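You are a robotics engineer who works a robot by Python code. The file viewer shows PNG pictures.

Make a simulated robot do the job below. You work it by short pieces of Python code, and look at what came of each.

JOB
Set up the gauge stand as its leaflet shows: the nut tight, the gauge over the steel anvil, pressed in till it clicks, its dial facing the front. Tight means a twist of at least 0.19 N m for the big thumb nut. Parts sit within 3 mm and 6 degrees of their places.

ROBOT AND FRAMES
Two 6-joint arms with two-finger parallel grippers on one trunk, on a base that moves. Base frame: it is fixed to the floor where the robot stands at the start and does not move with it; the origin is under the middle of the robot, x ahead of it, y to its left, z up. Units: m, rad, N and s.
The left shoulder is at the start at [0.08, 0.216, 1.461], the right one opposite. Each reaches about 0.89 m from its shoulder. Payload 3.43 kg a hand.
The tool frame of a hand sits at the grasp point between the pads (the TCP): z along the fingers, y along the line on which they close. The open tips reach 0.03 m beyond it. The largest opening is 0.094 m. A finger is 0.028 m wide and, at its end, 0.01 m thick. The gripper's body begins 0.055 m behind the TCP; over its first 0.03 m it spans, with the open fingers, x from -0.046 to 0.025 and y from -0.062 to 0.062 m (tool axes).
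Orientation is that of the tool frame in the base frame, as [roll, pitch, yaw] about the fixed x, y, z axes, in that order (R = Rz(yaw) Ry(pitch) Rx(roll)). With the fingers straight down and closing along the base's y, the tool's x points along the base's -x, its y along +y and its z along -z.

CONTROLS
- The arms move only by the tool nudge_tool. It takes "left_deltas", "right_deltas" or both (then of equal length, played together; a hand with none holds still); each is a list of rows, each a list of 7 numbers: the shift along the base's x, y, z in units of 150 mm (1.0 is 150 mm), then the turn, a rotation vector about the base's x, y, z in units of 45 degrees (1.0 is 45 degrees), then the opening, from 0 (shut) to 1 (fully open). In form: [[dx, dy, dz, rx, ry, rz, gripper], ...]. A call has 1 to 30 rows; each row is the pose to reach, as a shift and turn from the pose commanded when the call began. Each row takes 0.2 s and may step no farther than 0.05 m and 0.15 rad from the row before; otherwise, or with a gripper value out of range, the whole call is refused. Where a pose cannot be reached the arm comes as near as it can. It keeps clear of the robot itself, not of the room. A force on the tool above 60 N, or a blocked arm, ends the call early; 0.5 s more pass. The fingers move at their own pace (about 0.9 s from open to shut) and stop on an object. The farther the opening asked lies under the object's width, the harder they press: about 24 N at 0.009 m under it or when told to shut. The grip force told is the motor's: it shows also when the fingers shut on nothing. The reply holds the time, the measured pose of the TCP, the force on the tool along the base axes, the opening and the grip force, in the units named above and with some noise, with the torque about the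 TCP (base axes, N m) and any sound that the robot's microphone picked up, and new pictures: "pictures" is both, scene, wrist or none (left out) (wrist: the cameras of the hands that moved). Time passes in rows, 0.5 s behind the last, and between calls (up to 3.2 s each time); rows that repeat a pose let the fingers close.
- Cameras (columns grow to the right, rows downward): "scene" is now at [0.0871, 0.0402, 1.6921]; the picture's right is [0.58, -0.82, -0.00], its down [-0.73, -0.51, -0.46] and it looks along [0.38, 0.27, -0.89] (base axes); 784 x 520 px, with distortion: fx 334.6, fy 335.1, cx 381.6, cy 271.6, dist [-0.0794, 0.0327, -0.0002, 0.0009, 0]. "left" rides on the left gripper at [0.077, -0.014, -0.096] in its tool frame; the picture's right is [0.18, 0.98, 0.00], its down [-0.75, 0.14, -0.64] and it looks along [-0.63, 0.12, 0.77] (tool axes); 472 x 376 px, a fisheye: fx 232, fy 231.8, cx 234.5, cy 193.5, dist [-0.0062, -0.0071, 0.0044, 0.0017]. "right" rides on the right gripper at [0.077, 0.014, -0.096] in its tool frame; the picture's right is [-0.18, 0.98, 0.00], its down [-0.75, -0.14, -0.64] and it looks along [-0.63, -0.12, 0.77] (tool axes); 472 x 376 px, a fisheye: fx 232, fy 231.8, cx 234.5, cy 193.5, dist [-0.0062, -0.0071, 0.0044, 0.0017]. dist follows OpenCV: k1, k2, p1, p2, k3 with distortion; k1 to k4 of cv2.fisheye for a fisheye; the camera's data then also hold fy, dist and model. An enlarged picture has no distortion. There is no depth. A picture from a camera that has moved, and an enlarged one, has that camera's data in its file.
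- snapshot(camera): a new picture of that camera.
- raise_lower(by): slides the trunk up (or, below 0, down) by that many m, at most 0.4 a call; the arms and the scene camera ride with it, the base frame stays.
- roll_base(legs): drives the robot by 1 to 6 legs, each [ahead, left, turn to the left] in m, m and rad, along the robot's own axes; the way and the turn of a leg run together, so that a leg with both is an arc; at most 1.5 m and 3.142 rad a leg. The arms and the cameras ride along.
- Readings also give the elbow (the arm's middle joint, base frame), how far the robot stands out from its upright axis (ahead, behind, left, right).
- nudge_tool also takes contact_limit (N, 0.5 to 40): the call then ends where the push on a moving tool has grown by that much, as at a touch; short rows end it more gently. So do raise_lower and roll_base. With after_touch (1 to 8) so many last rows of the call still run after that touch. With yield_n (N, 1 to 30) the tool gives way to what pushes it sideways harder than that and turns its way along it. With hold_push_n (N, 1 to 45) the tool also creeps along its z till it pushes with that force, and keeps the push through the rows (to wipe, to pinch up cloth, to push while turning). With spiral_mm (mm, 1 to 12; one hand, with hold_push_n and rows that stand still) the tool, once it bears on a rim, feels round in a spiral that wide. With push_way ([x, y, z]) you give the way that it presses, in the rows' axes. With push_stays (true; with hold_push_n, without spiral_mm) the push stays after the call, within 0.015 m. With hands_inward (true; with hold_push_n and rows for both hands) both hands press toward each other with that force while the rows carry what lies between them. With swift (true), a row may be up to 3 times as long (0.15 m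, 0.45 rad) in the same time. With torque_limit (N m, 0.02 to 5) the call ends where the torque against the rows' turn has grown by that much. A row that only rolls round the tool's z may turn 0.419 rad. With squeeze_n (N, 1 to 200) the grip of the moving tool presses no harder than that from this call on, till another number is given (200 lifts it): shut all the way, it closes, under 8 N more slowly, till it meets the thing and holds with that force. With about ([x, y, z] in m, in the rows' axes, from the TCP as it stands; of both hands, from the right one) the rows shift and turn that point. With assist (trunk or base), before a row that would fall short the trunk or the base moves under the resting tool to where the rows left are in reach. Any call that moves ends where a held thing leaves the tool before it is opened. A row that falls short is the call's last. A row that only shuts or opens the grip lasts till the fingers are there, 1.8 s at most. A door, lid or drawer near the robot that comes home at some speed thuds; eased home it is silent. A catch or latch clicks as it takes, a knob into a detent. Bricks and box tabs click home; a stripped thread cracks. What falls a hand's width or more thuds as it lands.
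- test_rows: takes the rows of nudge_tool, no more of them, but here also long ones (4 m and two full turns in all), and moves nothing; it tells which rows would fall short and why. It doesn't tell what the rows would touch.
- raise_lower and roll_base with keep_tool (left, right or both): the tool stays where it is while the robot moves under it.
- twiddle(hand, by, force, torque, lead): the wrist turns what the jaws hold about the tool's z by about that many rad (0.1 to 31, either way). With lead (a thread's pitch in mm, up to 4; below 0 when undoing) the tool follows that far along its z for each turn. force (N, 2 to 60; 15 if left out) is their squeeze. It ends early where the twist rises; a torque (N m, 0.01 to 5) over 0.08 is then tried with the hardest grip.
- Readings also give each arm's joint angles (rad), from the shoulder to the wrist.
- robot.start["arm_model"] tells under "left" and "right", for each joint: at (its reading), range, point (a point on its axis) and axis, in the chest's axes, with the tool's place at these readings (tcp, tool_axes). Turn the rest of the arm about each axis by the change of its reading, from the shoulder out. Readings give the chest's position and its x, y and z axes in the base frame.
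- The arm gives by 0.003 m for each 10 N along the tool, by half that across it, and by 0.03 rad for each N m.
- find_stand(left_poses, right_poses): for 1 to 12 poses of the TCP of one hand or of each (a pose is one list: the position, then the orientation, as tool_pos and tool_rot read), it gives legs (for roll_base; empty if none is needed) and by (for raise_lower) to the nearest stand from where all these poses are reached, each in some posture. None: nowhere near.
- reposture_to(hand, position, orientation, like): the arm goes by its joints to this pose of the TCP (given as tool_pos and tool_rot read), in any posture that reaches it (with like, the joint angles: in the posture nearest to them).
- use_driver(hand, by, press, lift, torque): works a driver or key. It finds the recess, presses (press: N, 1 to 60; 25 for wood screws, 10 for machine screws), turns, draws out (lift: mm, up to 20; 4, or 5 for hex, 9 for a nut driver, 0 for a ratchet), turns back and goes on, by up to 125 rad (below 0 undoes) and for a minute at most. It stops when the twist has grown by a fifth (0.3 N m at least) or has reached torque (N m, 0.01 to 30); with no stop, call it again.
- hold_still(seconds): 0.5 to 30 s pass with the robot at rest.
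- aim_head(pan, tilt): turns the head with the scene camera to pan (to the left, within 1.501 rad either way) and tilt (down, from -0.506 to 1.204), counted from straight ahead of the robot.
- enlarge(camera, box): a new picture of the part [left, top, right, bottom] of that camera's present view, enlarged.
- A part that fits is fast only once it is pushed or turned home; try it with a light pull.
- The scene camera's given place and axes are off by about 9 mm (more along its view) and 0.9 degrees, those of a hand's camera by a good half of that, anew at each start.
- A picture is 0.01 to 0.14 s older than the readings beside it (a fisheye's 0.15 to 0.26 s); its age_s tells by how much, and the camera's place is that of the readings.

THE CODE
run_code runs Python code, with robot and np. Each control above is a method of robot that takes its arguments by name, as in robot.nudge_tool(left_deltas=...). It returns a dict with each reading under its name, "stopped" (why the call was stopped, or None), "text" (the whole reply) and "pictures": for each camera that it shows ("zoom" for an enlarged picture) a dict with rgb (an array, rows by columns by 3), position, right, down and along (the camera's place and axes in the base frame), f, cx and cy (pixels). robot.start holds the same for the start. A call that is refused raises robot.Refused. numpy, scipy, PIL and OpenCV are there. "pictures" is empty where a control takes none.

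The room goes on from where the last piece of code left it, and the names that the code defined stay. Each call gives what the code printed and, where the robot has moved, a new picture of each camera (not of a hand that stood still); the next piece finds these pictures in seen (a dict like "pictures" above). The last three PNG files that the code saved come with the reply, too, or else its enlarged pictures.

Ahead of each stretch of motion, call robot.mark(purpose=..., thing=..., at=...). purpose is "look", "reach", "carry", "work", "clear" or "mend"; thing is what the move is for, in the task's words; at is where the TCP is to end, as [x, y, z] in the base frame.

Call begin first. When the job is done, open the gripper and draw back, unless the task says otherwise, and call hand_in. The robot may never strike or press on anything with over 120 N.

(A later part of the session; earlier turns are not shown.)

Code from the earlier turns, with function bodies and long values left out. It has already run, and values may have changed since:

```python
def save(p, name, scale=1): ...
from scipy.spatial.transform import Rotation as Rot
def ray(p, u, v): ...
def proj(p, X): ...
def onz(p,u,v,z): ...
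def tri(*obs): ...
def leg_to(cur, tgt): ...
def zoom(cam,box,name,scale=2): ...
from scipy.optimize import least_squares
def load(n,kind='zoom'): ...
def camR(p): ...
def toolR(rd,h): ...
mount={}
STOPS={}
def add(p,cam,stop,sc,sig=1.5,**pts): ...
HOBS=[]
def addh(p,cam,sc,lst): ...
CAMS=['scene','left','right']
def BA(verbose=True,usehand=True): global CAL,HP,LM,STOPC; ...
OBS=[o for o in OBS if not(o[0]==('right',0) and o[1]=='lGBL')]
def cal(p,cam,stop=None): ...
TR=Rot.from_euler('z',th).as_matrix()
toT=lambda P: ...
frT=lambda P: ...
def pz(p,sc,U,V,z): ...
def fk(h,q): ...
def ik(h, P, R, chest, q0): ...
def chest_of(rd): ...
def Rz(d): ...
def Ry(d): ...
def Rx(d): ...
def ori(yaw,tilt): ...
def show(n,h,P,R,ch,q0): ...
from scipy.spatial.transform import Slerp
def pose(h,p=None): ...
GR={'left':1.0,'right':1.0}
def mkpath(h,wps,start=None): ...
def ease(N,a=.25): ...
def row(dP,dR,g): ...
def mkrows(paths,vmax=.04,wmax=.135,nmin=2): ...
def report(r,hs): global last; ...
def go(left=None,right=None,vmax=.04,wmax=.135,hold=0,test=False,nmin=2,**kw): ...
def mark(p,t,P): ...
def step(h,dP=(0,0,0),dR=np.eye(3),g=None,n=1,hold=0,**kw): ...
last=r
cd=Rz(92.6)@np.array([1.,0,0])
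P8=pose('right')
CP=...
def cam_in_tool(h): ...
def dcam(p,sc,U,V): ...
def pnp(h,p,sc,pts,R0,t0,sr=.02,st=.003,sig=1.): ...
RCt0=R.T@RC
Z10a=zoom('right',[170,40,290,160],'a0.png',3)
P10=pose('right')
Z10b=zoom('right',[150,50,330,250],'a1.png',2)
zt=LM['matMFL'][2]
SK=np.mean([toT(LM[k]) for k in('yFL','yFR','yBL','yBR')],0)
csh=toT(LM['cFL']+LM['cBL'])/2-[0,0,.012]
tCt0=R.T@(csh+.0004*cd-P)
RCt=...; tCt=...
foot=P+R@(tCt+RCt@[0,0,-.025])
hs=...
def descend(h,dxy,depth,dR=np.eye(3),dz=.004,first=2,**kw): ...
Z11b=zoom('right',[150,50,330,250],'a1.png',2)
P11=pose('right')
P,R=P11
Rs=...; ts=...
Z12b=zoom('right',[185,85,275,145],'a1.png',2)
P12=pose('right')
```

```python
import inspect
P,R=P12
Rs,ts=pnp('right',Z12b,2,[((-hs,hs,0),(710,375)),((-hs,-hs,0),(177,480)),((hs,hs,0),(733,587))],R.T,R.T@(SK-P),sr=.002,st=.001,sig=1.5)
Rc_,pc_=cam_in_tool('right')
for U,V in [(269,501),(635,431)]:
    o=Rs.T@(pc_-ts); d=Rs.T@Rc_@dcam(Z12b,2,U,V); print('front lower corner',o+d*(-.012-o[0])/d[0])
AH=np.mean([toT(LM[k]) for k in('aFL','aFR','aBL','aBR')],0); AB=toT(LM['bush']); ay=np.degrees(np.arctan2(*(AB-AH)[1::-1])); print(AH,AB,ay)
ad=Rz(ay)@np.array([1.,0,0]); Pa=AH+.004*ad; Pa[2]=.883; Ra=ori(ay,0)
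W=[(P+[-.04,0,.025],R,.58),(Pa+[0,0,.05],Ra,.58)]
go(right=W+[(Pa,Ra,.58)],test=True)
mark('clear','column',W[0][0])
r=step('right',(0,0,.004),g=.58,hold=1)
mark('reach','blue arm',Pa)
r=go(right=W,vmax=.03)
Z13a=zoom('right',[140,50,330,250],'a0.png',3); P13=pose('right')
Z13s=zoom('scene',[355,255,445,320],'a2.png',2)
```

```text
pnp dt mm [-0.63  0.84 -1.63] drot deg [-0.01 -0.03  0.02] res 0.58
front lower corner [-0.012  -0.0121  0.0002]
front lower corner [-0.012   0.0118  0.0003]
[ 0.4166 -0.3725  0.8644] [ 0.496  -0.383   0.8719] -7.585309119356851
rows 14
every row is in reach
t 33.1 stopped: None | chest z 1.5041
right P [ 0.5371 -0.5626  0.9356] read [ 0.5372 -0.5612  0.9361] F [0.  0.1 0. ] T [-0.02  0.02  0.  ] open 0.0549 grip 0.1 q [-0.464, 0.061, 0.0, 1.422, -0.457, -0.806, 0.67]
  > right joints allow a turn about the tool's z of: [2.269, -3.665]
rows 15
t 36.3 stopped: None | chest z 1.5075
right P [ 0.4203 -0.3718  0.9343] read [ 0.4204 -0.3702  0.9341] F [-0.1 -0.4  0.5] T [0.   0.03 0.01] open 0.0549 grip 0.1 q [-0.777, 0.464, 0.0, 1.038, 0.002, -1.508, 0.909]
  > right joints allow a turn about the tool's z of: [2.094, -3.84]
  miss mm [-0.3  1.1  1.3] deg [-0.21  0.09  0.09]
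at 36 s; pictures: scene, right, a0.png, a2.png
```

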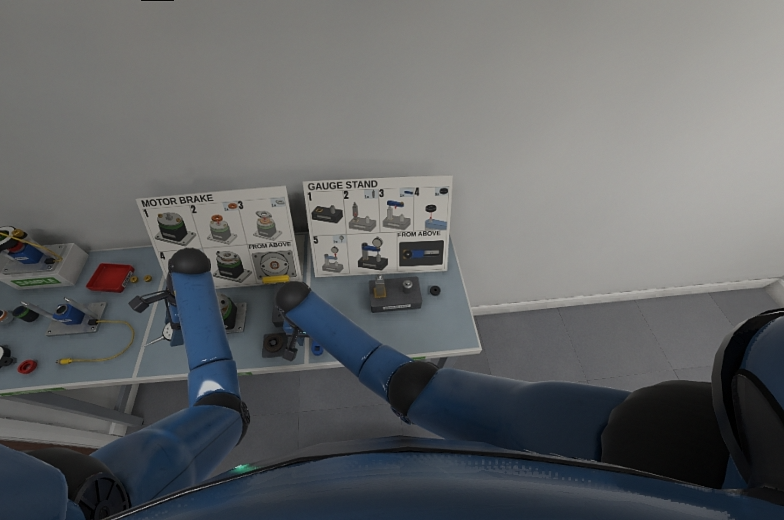

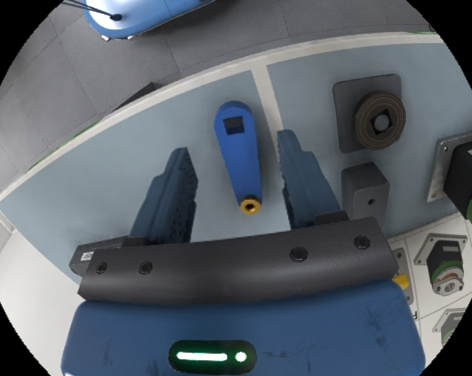

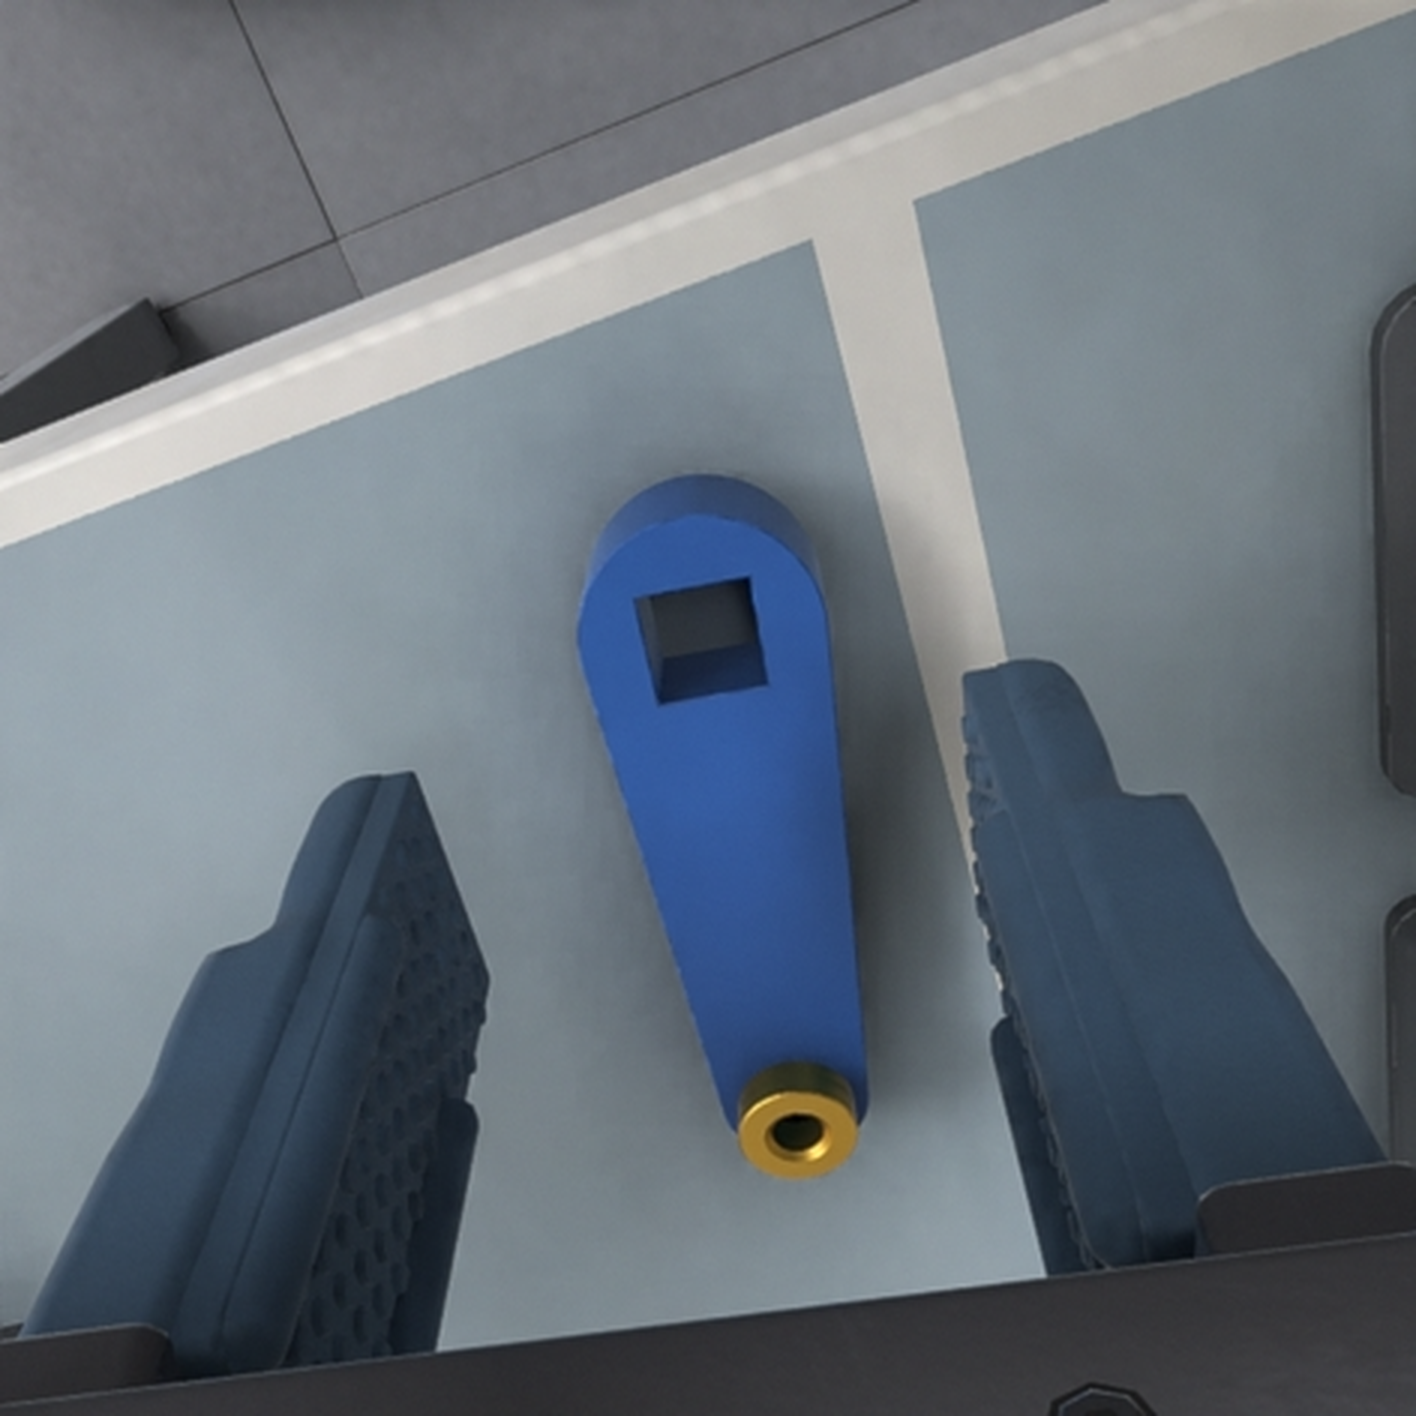

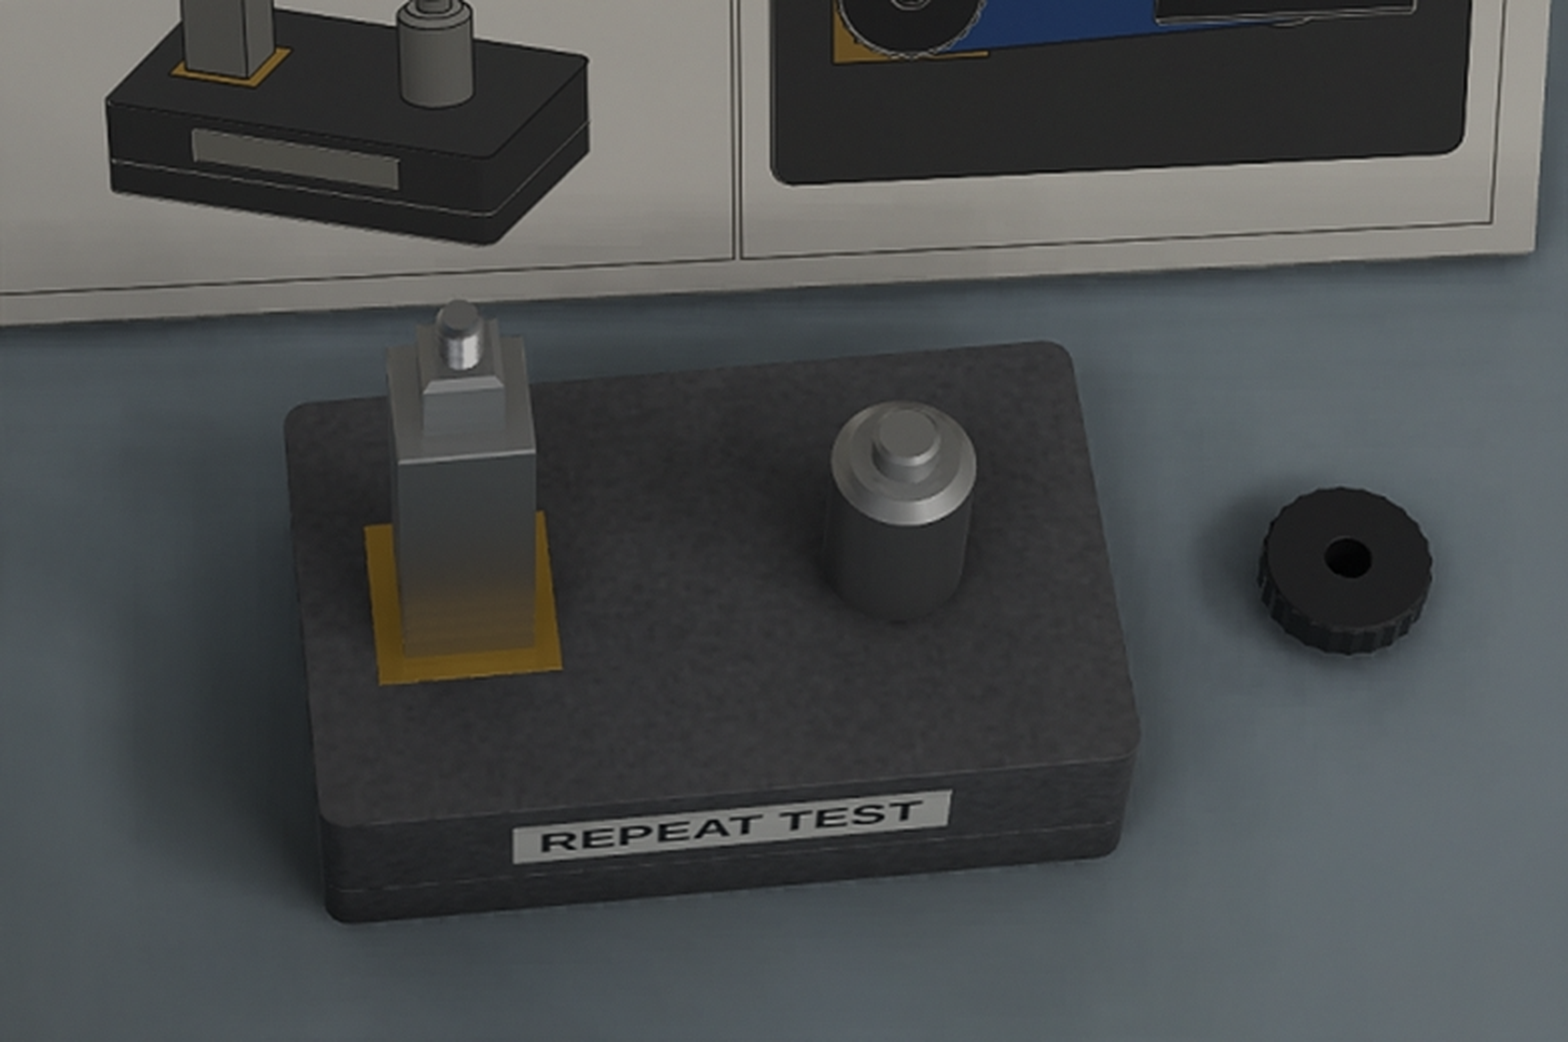

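```python
add(Z13a,'right',13,3,aFR=(634,599),aFL=(751,576),aBL=(769,685),aBR=(659,705),bush=(799,1135),matGFL=(812,239),matMFR=(913,201))
add(Z13s,'scene',13,2,yFL=(380,685),yFR=(563,669),yBR=(543,512),yBL=(364,526),anvil=(907,431),nut=(1348,557),lGBR=(1535,251))
add(Z11b,'right',11,2,yFL=(518,324),yFR=(300,367),yBL=(528,415)); add(Z12b,'right',12,2,yFL=(710,375),yFR=(177,480),yBL=(733,587))
def BA(verbose=False):
    global CAL,LM,STOPC,HP
    cnt={}
    for k,n,d,s in OBS: cnt.setdefault(n,set()).add(k)
    names=[n for n in cnt if len(cnt[n])>1]; keys=list(STOPS); obs=[o for o in OBS if o[1] in names]
    X0=[]
    for n in names:
        A=np.zeros((3,3));b=np.zeros(3)
        for k,m,d,s in obs:
            if m==n: w=STOPS[k][0]@d; M=np.eye(3)-np.outer(w,w);A+=M;b+=M@STOPS[k][1]
        X0.append(np.linalg.solve(A,b))
    ki=np.array([keys.index(o[0]) for o in obs]); ni=np.array([names.index(o[1]) for o in obs]); D=np.array([o[2] for o in obs]); S=np.array([o[3] for o in obs])*.7
    mats=[i for i,n in enumerate(names) if n.startswith('mat')]
    R0s=np.array([STOPS[k][0] for k in keys]); p0s=np.array([STOPS[k][1] for k in keys]); ci=[CAMS.index(k[0]) for k in keys]
    def unpack(x): return x[:18].reshape(3,6),x[18:25],x[25:25+6*len(keys)].reshape(-1,6),x[25+6*len(keys):].reshape(-1,3)
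    hp0=np.array([.0135,.03,.024,-.062,.022,.04,.047])
    def res(x):
        c,hp,st,X=unpack(x); e=c[ci]+st
        Rs=R0s@Rot.from_rotvec(e[:,3:]).as_matrix(); ps=p0s+np.einsum('nij,nj->ni',R0s,e[:,:3])
        v=np.einsum('nij,ni->nj',Rs[ki],X[ni]-ps[ki]); v/=np.linalg.norm(v,axis=1)[:,None]
        out=[((v-D)/S[:,None]).ravel()]
        for cam,n,sg,d,s in HOBS:
            P={'tn':[hp[0],sg*hp[6],hp[1]],'tf':[-hp[0],sg*hp[6],hp[1]],'s1':[hp[2],sg*hp[4],hp[3]],'s2':[hp[2],sg*hp[5],hp[3]]}[n]
            R,p=mount[cam]; e=c[CAMS.index(cam)]
            v=(R@Rot.from_rotvec(e[3:]).as_matrix()).T@(np.array(P)-p-R@e[:3]); out.append((v/np.linalg.norm(v)-d)/s)
        out+= [c[0]/np.array([.005,.005,.008,.01,.01,.01]),(c[1:]/np.array([.003,.003,.004,.006,.006,.006])).ravel(),(st/np.array([.0008]*3+[.001]*3)).ravel(),(hp-hp0)/np.array([.005,.003,.002,.01,.02,.02,.001]),(X[mats,2]-X[mats,2].mean())/.0002]
        return np.concatenate(out)
    x0=np.concatenate([np.zeros(18),hp0,np.zeros(6*len(keys)),np.ravel(X0)])
    sol=least_squares(res,x0,loss='soft_l1',f_scale=2,x_scale=1e-3)
    c,hp,st,X=unpack(sol.x); sd=unpack(np.sqrt(np.diag(np.linalg.inv(sol.jac.T@sol.jac))))
    CAL=dict(zip(CAMS,c)); LM=dict(zip(names,X)); STOPC=dict(zip(keys,st)); HP=hp
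    rr=np.linalg.norm(res(sol.x)[:3*(len(obs)+len(HOBS))].reshape(-1,3),axis=1)
    print('rms',np.sqrt((rr**2).mean()),'bad',[(obs[i][0],obs[i][1],round(rr[i],1)) for i in range(len(obs)) if rr[i]>3.5],'stop sd',st.std(0))
    for i,cn in enumerate(CAMS): print(cn,c[i],'+-',sd[0][i])
    print('hp',hp)
BA()
zt=LM['matMFL'][2]; SK=np.mean([toT(LM[k]) for k in('yFL','yFR','yBL','yBR')],0); print('zt',zt,'SK',SK,'anvil',toT(LM['anvil']),'nut',toT(LM['nut']))
AH=np.mean([toT(LM[k]) for k in('aFL','aFR','aBL','aBR')],0); AB=toT(LM['bush']); ay=np.degrees(np.arctan2(*(AB-AH)[1::-1])); print(AH,AB,ay)
AP={k:Rz(-ay)@(toT(LM[k])-AH) for k in('aFL','aFR','aBL','aBR','bush')}; print(AP)
def truepose(p,h,stop):
    q=cal(p,h,stop); Rc_,pc_=cam_in_tool(h); R=camR(q)@Rc_.T; return toT(q['position']-R@pc_),TR.T@R
print(truepose(Z13a,'right',13)[0],P13[0])
p=cal(Z13a,'right',13)
for U,V in [(578,640),(828,610),(700,514),(724,1100),(867,1090)]: print(Rz(-ay)@(toT(pz(p,3,U,V,AH[2]))-AH))
```

```text
rms 0.8268911931554691 bad [(('right', 0), 'cBL', np.float64(4.2))] stop sd [0.0006 0.0007 0.0006 0.0002 0.0002 0.0004]
scene [ 0.0027  0.0043 -0.0096  0.0084 -0.0035  0.001 ] +- [0.0012 0.0014 0.001  0.0014 0.0012 0.0009]
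left [ 0.0015 -0.0048 -0.0082 -0.0045  0.0028  0.0055] +- [0.0002 0.0005 0.0006 0.0015 0.0011 0.001 ]
right [ 0.0014  0.002   0.0007  0.0037 -0.0072  0.0032] +- [0.0002 0.0005 0.0005 0.0015 0.0011 0.0009]
hp [ 0.0135  0.0309  0.0237 -0.0627  0.0218  0.0398  0.048 ]
zt 0.848964547303351 SK [ 0.5629 -0.5607  0.889 ] anvil [ 0.5629 -0.6406  0.9341] nut [ 0.5688 -0.7305  0.8647]
[ 0.4164 -0.3721  0.8645] [ 0.4958 -0.3825  0.8719] -7.514608382812197
{'aFL': array([-0.0073,  0.0074,  0.    ]), 'aFR': array([-0.0073, -0.0074,  0.0002]), 'aBL': array([ 0.0073,  0.0073, -0.0002]), 'aBR': array([ 0.0073, -0.0074, -0.0001]), 'bush': array([ 0.0801, -0.    ,  0.0075])}
[ 0.4216 -0.3731  0.9354] [ 0.4203 -0.3718  0.9343]
[-0.0033 -0.0156 -0.    ]
[-0.0012  0.0162 -0.    ]
[-0.0158  0.0027 -0.    ]
[ 0.077  -0.0115 -0.    ]
[ 0.0791  0.0117 -0.    ]
at 36 s; pictures: none, as the robot has not moved
```

```python
ad=Rz(ay)@np.array([1.,0,0]); Pa=AH+.004*ad; Pa[2]=.8835; Ra=ori(ay,0)
Pt,Rt=truepose(Z13a,'right',13); tgt=Pa+(P13[0]-Pt)
mark('reach','blue arm',Pa)
r=go(right=[(tgt,Ra,.58)],vmax=.015)
Z14a=zoom('right',[150,90,330,260],'a0.png',2); P14=pose('right')
if abs(r['right_force'][2])<4:
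    r=step('right',g=0,hold=2)
    Z15a=zoom('right',[150,90,330,260],'a1.png',3); P15=pose('right')
```

```text
rows 5
t 37.7 stopped: None | chest z 1.5075
right P [ 0.4188 -0.3706  0.8823] read [ 0.4192 -0.3708  0.8814] F [-0.4 -0.8 -0.8] T [-0.   -0.01 -0.02] open 0.0549 grip 0.1 q [-0.777, 0.52, 0.0, 0.777, 0.009, -1.297, 0.906]
  > right joints allow a turn about the tool's z of: [2.094, -3.84]
  miss mm [-0.3  0.7 -0. ] deg [0.25 0.3  0.1 ]
t 38.8 stopped: None | chest z 1.5075
right P [ 0.4183 -0.371   0.8825] read [ 0.419  -0.37    0.8818] F [ 0.1 -0.6 -0.2] T [0.02 0.02 0.  ] open 0.0313 grip 24.3 q [-0.777, 0.517, 0.0, 0.78, 0.009, -1.299, 0.906]
  > left_mean force: [-0.03, 0.04, -1.51]
  > right_mean force: [-0.09, -0.04, -0.18]
  > right joints allow a turn about the tool's z of: [2.094, -3.84]
at 39 s; pictures: scene, right, a0.png, a1.png
```

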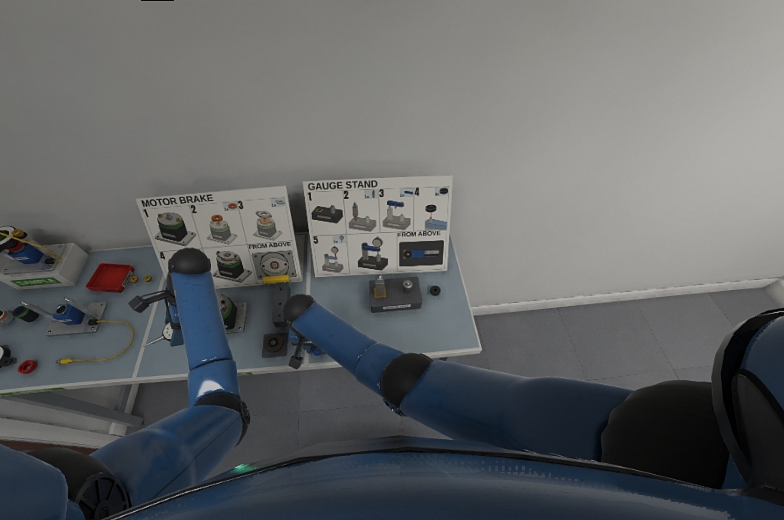

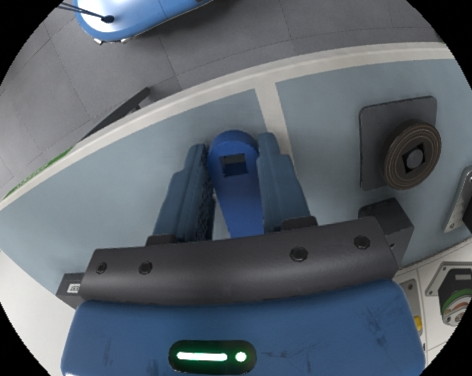

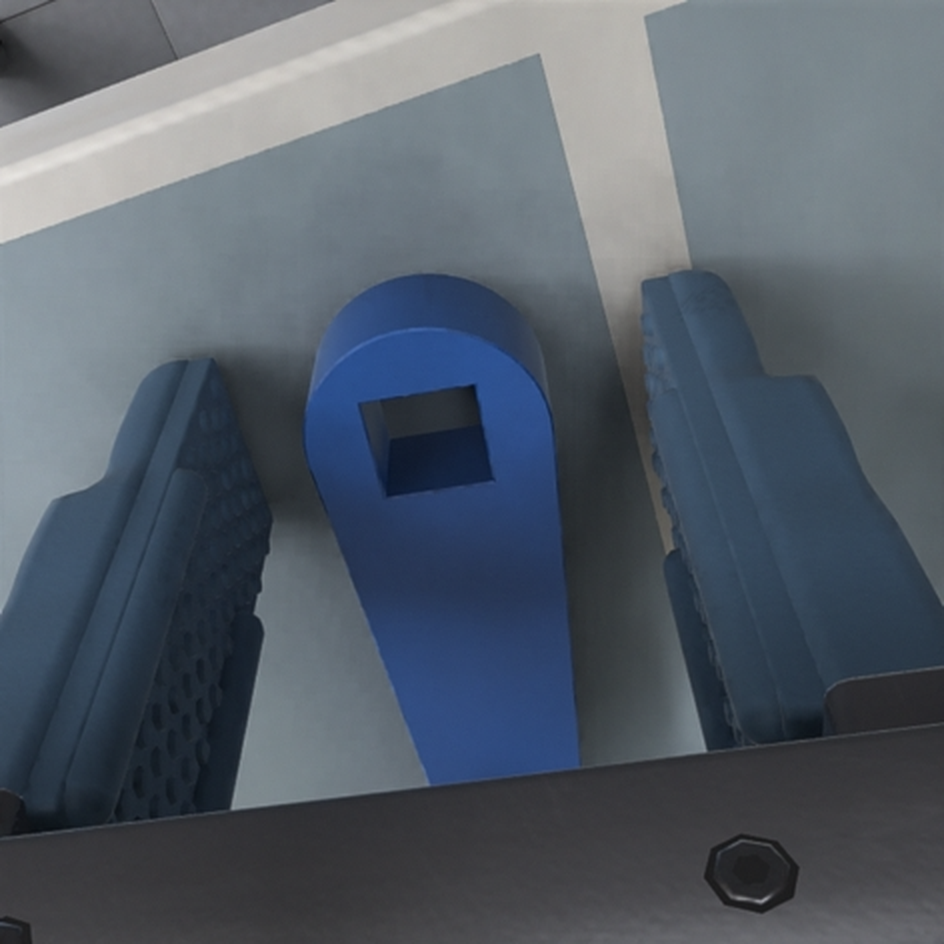

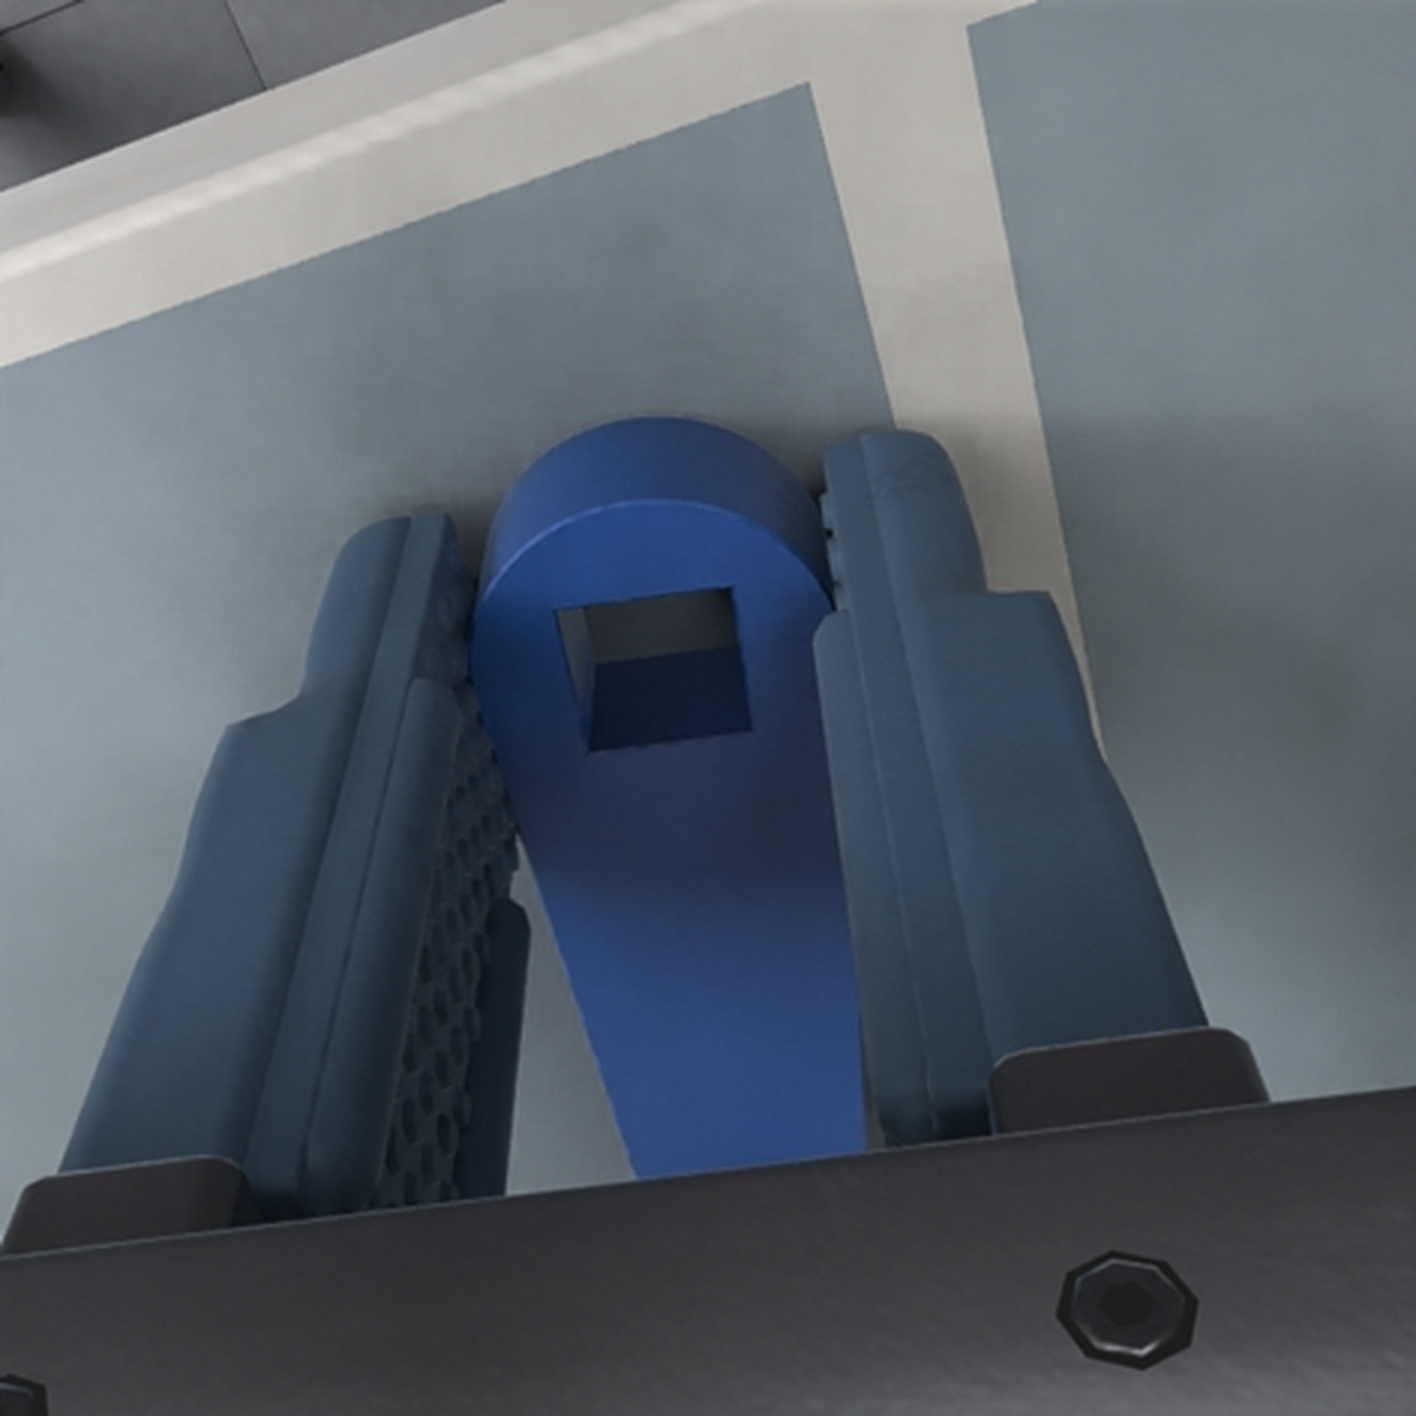

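```python
add(Z14a,'right',14,2,aFR=(358,403),aFL=(476,384),aBL=(495,481),aBR=(386,497),matGFL=(540,53),matMFR=(644,17))
add(Z15a,'right',15,3,matGFL=(808,82),matMFR=(967,26))
BA()
zt=LM['matMFL'][2]; SK=np.mean([toT(LM[k]) for k in('yFL','yFR','yBL','yBR')],0)
AH=np.mean([toT(LM[k]) for k in('aFL','aFR','aBL','aBR')],0); print(SK,AH)
hh=.00733
AQ=dict(aFR=(-hh,-hh,0),aFL=(-hh,hh,0),aBL=(hh,hh,0),aBR=(hh,-hh,0))
Pt,Rt=truepose(Z15a,'right',15); RA0=Rt.T@Rz(ay); tA0=Rt.T@(AH-Pt); print(tA0)
def onplane(h,p,sc,U,V,Ro,to,z=0,ax=2):
    Rc_,pc_=cam_in_tool(h); o=Ro.T@(pc_-to); d=Ro.T@Rc_@dcam(p,sc,U,V); return o+d*(z-o[ax])/d[ax]
c4=[onplane('right',Z15a,3,U,V,RA0,tA0) for U,V in [(554,610),(732,586),(753,730),(588,753)]]; print(c4,np.mean(c4,0))
e=[onplane('right',Z15a,3,U,V,RA0,tA0) for U,V in [(637,1176),(864,1150)]]; print(e)
P14t=truepose(Z14a,'right',14); e0=[onplane('right',Z14a,2,U,V,P14t[1].T@Rz(ay),P14t[1].T@(AH-P14t[0])) for U,V in [(429,783),(580,766)]]; print(e0)
m=np.mean(e,0)-np.mean(c4,0); dy=np.degrees(np.arctan2(m[1],m[0])); print('yaw in hand',dy)
RAt=RA0@Rz(dy); tAt=tA0+RA0@np.mean(c4,0); print(tAt)
Rp=Rz(-90)@RAt.T; Pp=SK+[0,0,.070+.016]-Rp@tAt; print(Pp,Rot.from_matrix(Rp@ori(-90,0).T).as_rotvec(degrees=True))
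P,R=P15; sl=Slerp([0,1],Rot.from_matrix([R,Rp]))
W=[(P+[0,-.002,.05],R,0),(np.array([.49,-.47,1.035]),sl(.55).as_matrix(),0),(Pp+[-.004,.005,.06],Rp,0),(Pp+[0,0,.043],Rp,0)]
f,_,_=mkpath('right',W); ch=chest_of(last); q=np.array(last['right_joint angles'])
for s in np.linspace(0,1,9):
    p_,r_,_=f(s); q,e_,pts=ik('right',p_,r_,ch,q); print(p_.round(3),'bush',(p_+r_@(tAt+RAt@[.09,0,-.016])).round(3),q.round(2),round(e_,4))
go(right=W,test=True);
```

```text
rms 0.8242540414410625 bad [(('right', 0), 'cBL', np.float64(4.2))] stop sd [0.0006 0.0007 0.0006 0.0002 0.0002 0.0004]
scene [ 0.0025  0.0043 -0.0096  0.0084 -0.0034  0.0011] +- [0.0012 0.0014 0.001  0.0014 0.0012 0.0009]
left [ 0.0016 -0.0047 -0.0082 -0.0042  0.0028  0.0056] +- [0.0002 0.0005 0.0006 0.0015 0.0011 0.001 ]
right [ 0.0014  0.0021  0.0007  0.0038 -0.0074  0.0032] +- [0.0002 0.0005 0.0005 0.0015 0.0011 0.0009]
hp [ 0.0135  0.0308  0.0237 -0.0628  0.0218  0.0397  0.048 ]
[ 0.5629 -0.5607  0.8889] [ 0.4163 -0.372   0.8643]
[ 0.0027 -0.0011  0.0182]
[array([-0.007, -0.006,  0.   ]), array([-0.0064,  0.0088,  0.    ]), array([0.0079, 0.0083, 0.    ]), array([ 0.0076, -0.0063,  0.    ])] [0.0005 0.0012 0.    ]
[array([ 0.0643, -0.0133, -0.    ]), array([ 0.0646,  0.0118, -0.    ])]
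[array([ 0.0652, -0.0129,  0.    ]), array([ 0.0656,  0.0123, -0.    ])]
yaw in hand -1.760931146970499
[0.0022 0.0001 0.0182]
[ 0.5628 -0.5629  0.9931] [ 0.3666 -0.1603  1.878 ]
[ 0.418 -0.371  0.882] bush [ 0.505 -0.385  0.848] [-0.78  0.52  0.    0.77  0.01 -1.29  0.91] 0.0
[ 0.419 -0.375  0.943] bush [ 0.505 -0.393  0.909] [-0.77  0.44  0.    1.09  0.01 -1.54  0.96] 0.0
[ 0.431 -0.392  0.98 ] bush [ 0.511 -0.428  0.946] [-0.73  0.42  0.    1.24  0.01 -1.66  1.12] 0.0
[ 0.452 -0.421  1.008] bush [ 0.524 -0.472  0.974] [-0.66  0.42  0.    1.34  0.01 -1.76  1.25] 0.0
[ 0.477 -0.453  1.028] bush [ 0.537 -0.517  0.994] [-0.58  0.42  0.    1.39  0.01 -1.81  1.37] 0.0
[ 0.499 -0.481  1.039] bush [ 0.545 -0.556  1.005] [-0.51  0.44  0.    1.4   0.01 -1.84  1.5 ] 0.0
[ 0.522 -0.511  1.047] bush [ 0.552 -0.594  1.012] [-0.43  0.46  0.    1.39  0.01 -1.85  1.63] 0.0
[ 0.545 -0.54   1.052] bush [ 0.558 -0.627  1.018] [-0.37  0.49  0.    1.35  0.01 -1.84  1.76] 0.0
[ 0.563 -0.563  1.036] bush [ 0.563 -0.651  1.002] [-0.31  0.52  0.    1.27  0.01 -1.78  1.86] 0.0
rows 16
every row is in reach
at 39 s; pictures: scene
```

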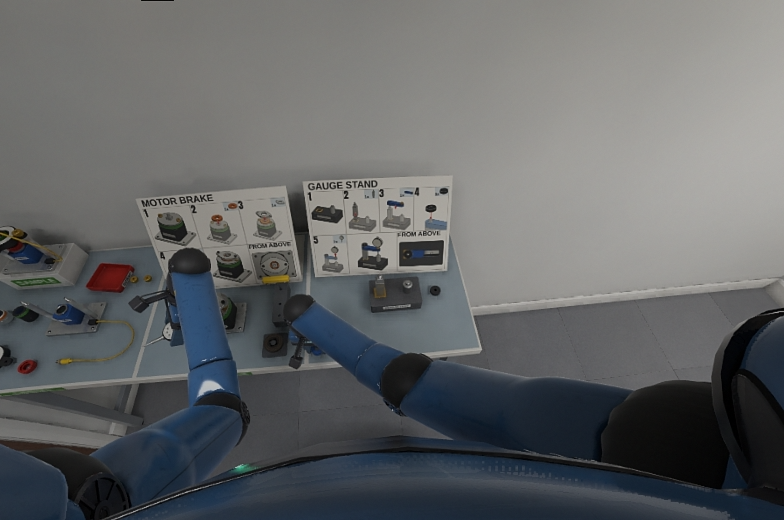

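```python
W[1]=(np.array([.485,-.465,1.045]),sl(.55).as_matrix(),0)
mark('carry','blue arm',Pp)
r=go(right=W,vmax=.028)
Z16a=zoom('right',[150,90,330,260],'a0.png',3); P16=pose('right')
Z16b=zoom('right',[175,70,290,190],'a1.png',3)
Z16s=zoom('scene',[345,235,435,310],'a2.png',2)
```

```text
rows 19
t 42.9 stopped: None | chest z 1.5075
right P [ 0.5639 -0.5644  1.035 ] read [ 0.5631 -0.5638  1.0358] F [ 0.2  0.4 -1.6] T [ 0.01 -0.    0.  ] open 0.0313 grip 23.9 q [-0.314, 0.517, 0.0, 1.271, 0.002, -1.782, 1.855]
  > right joints allow a turn about the tool's z of: [1.047, -4.712]
  miss mm [ 1.1 -1.4 -1. ] deg [-0.22 -0.14  0.06]
at 43 s; pictures: scene, right, a0.png, a1.png, a2.png
```

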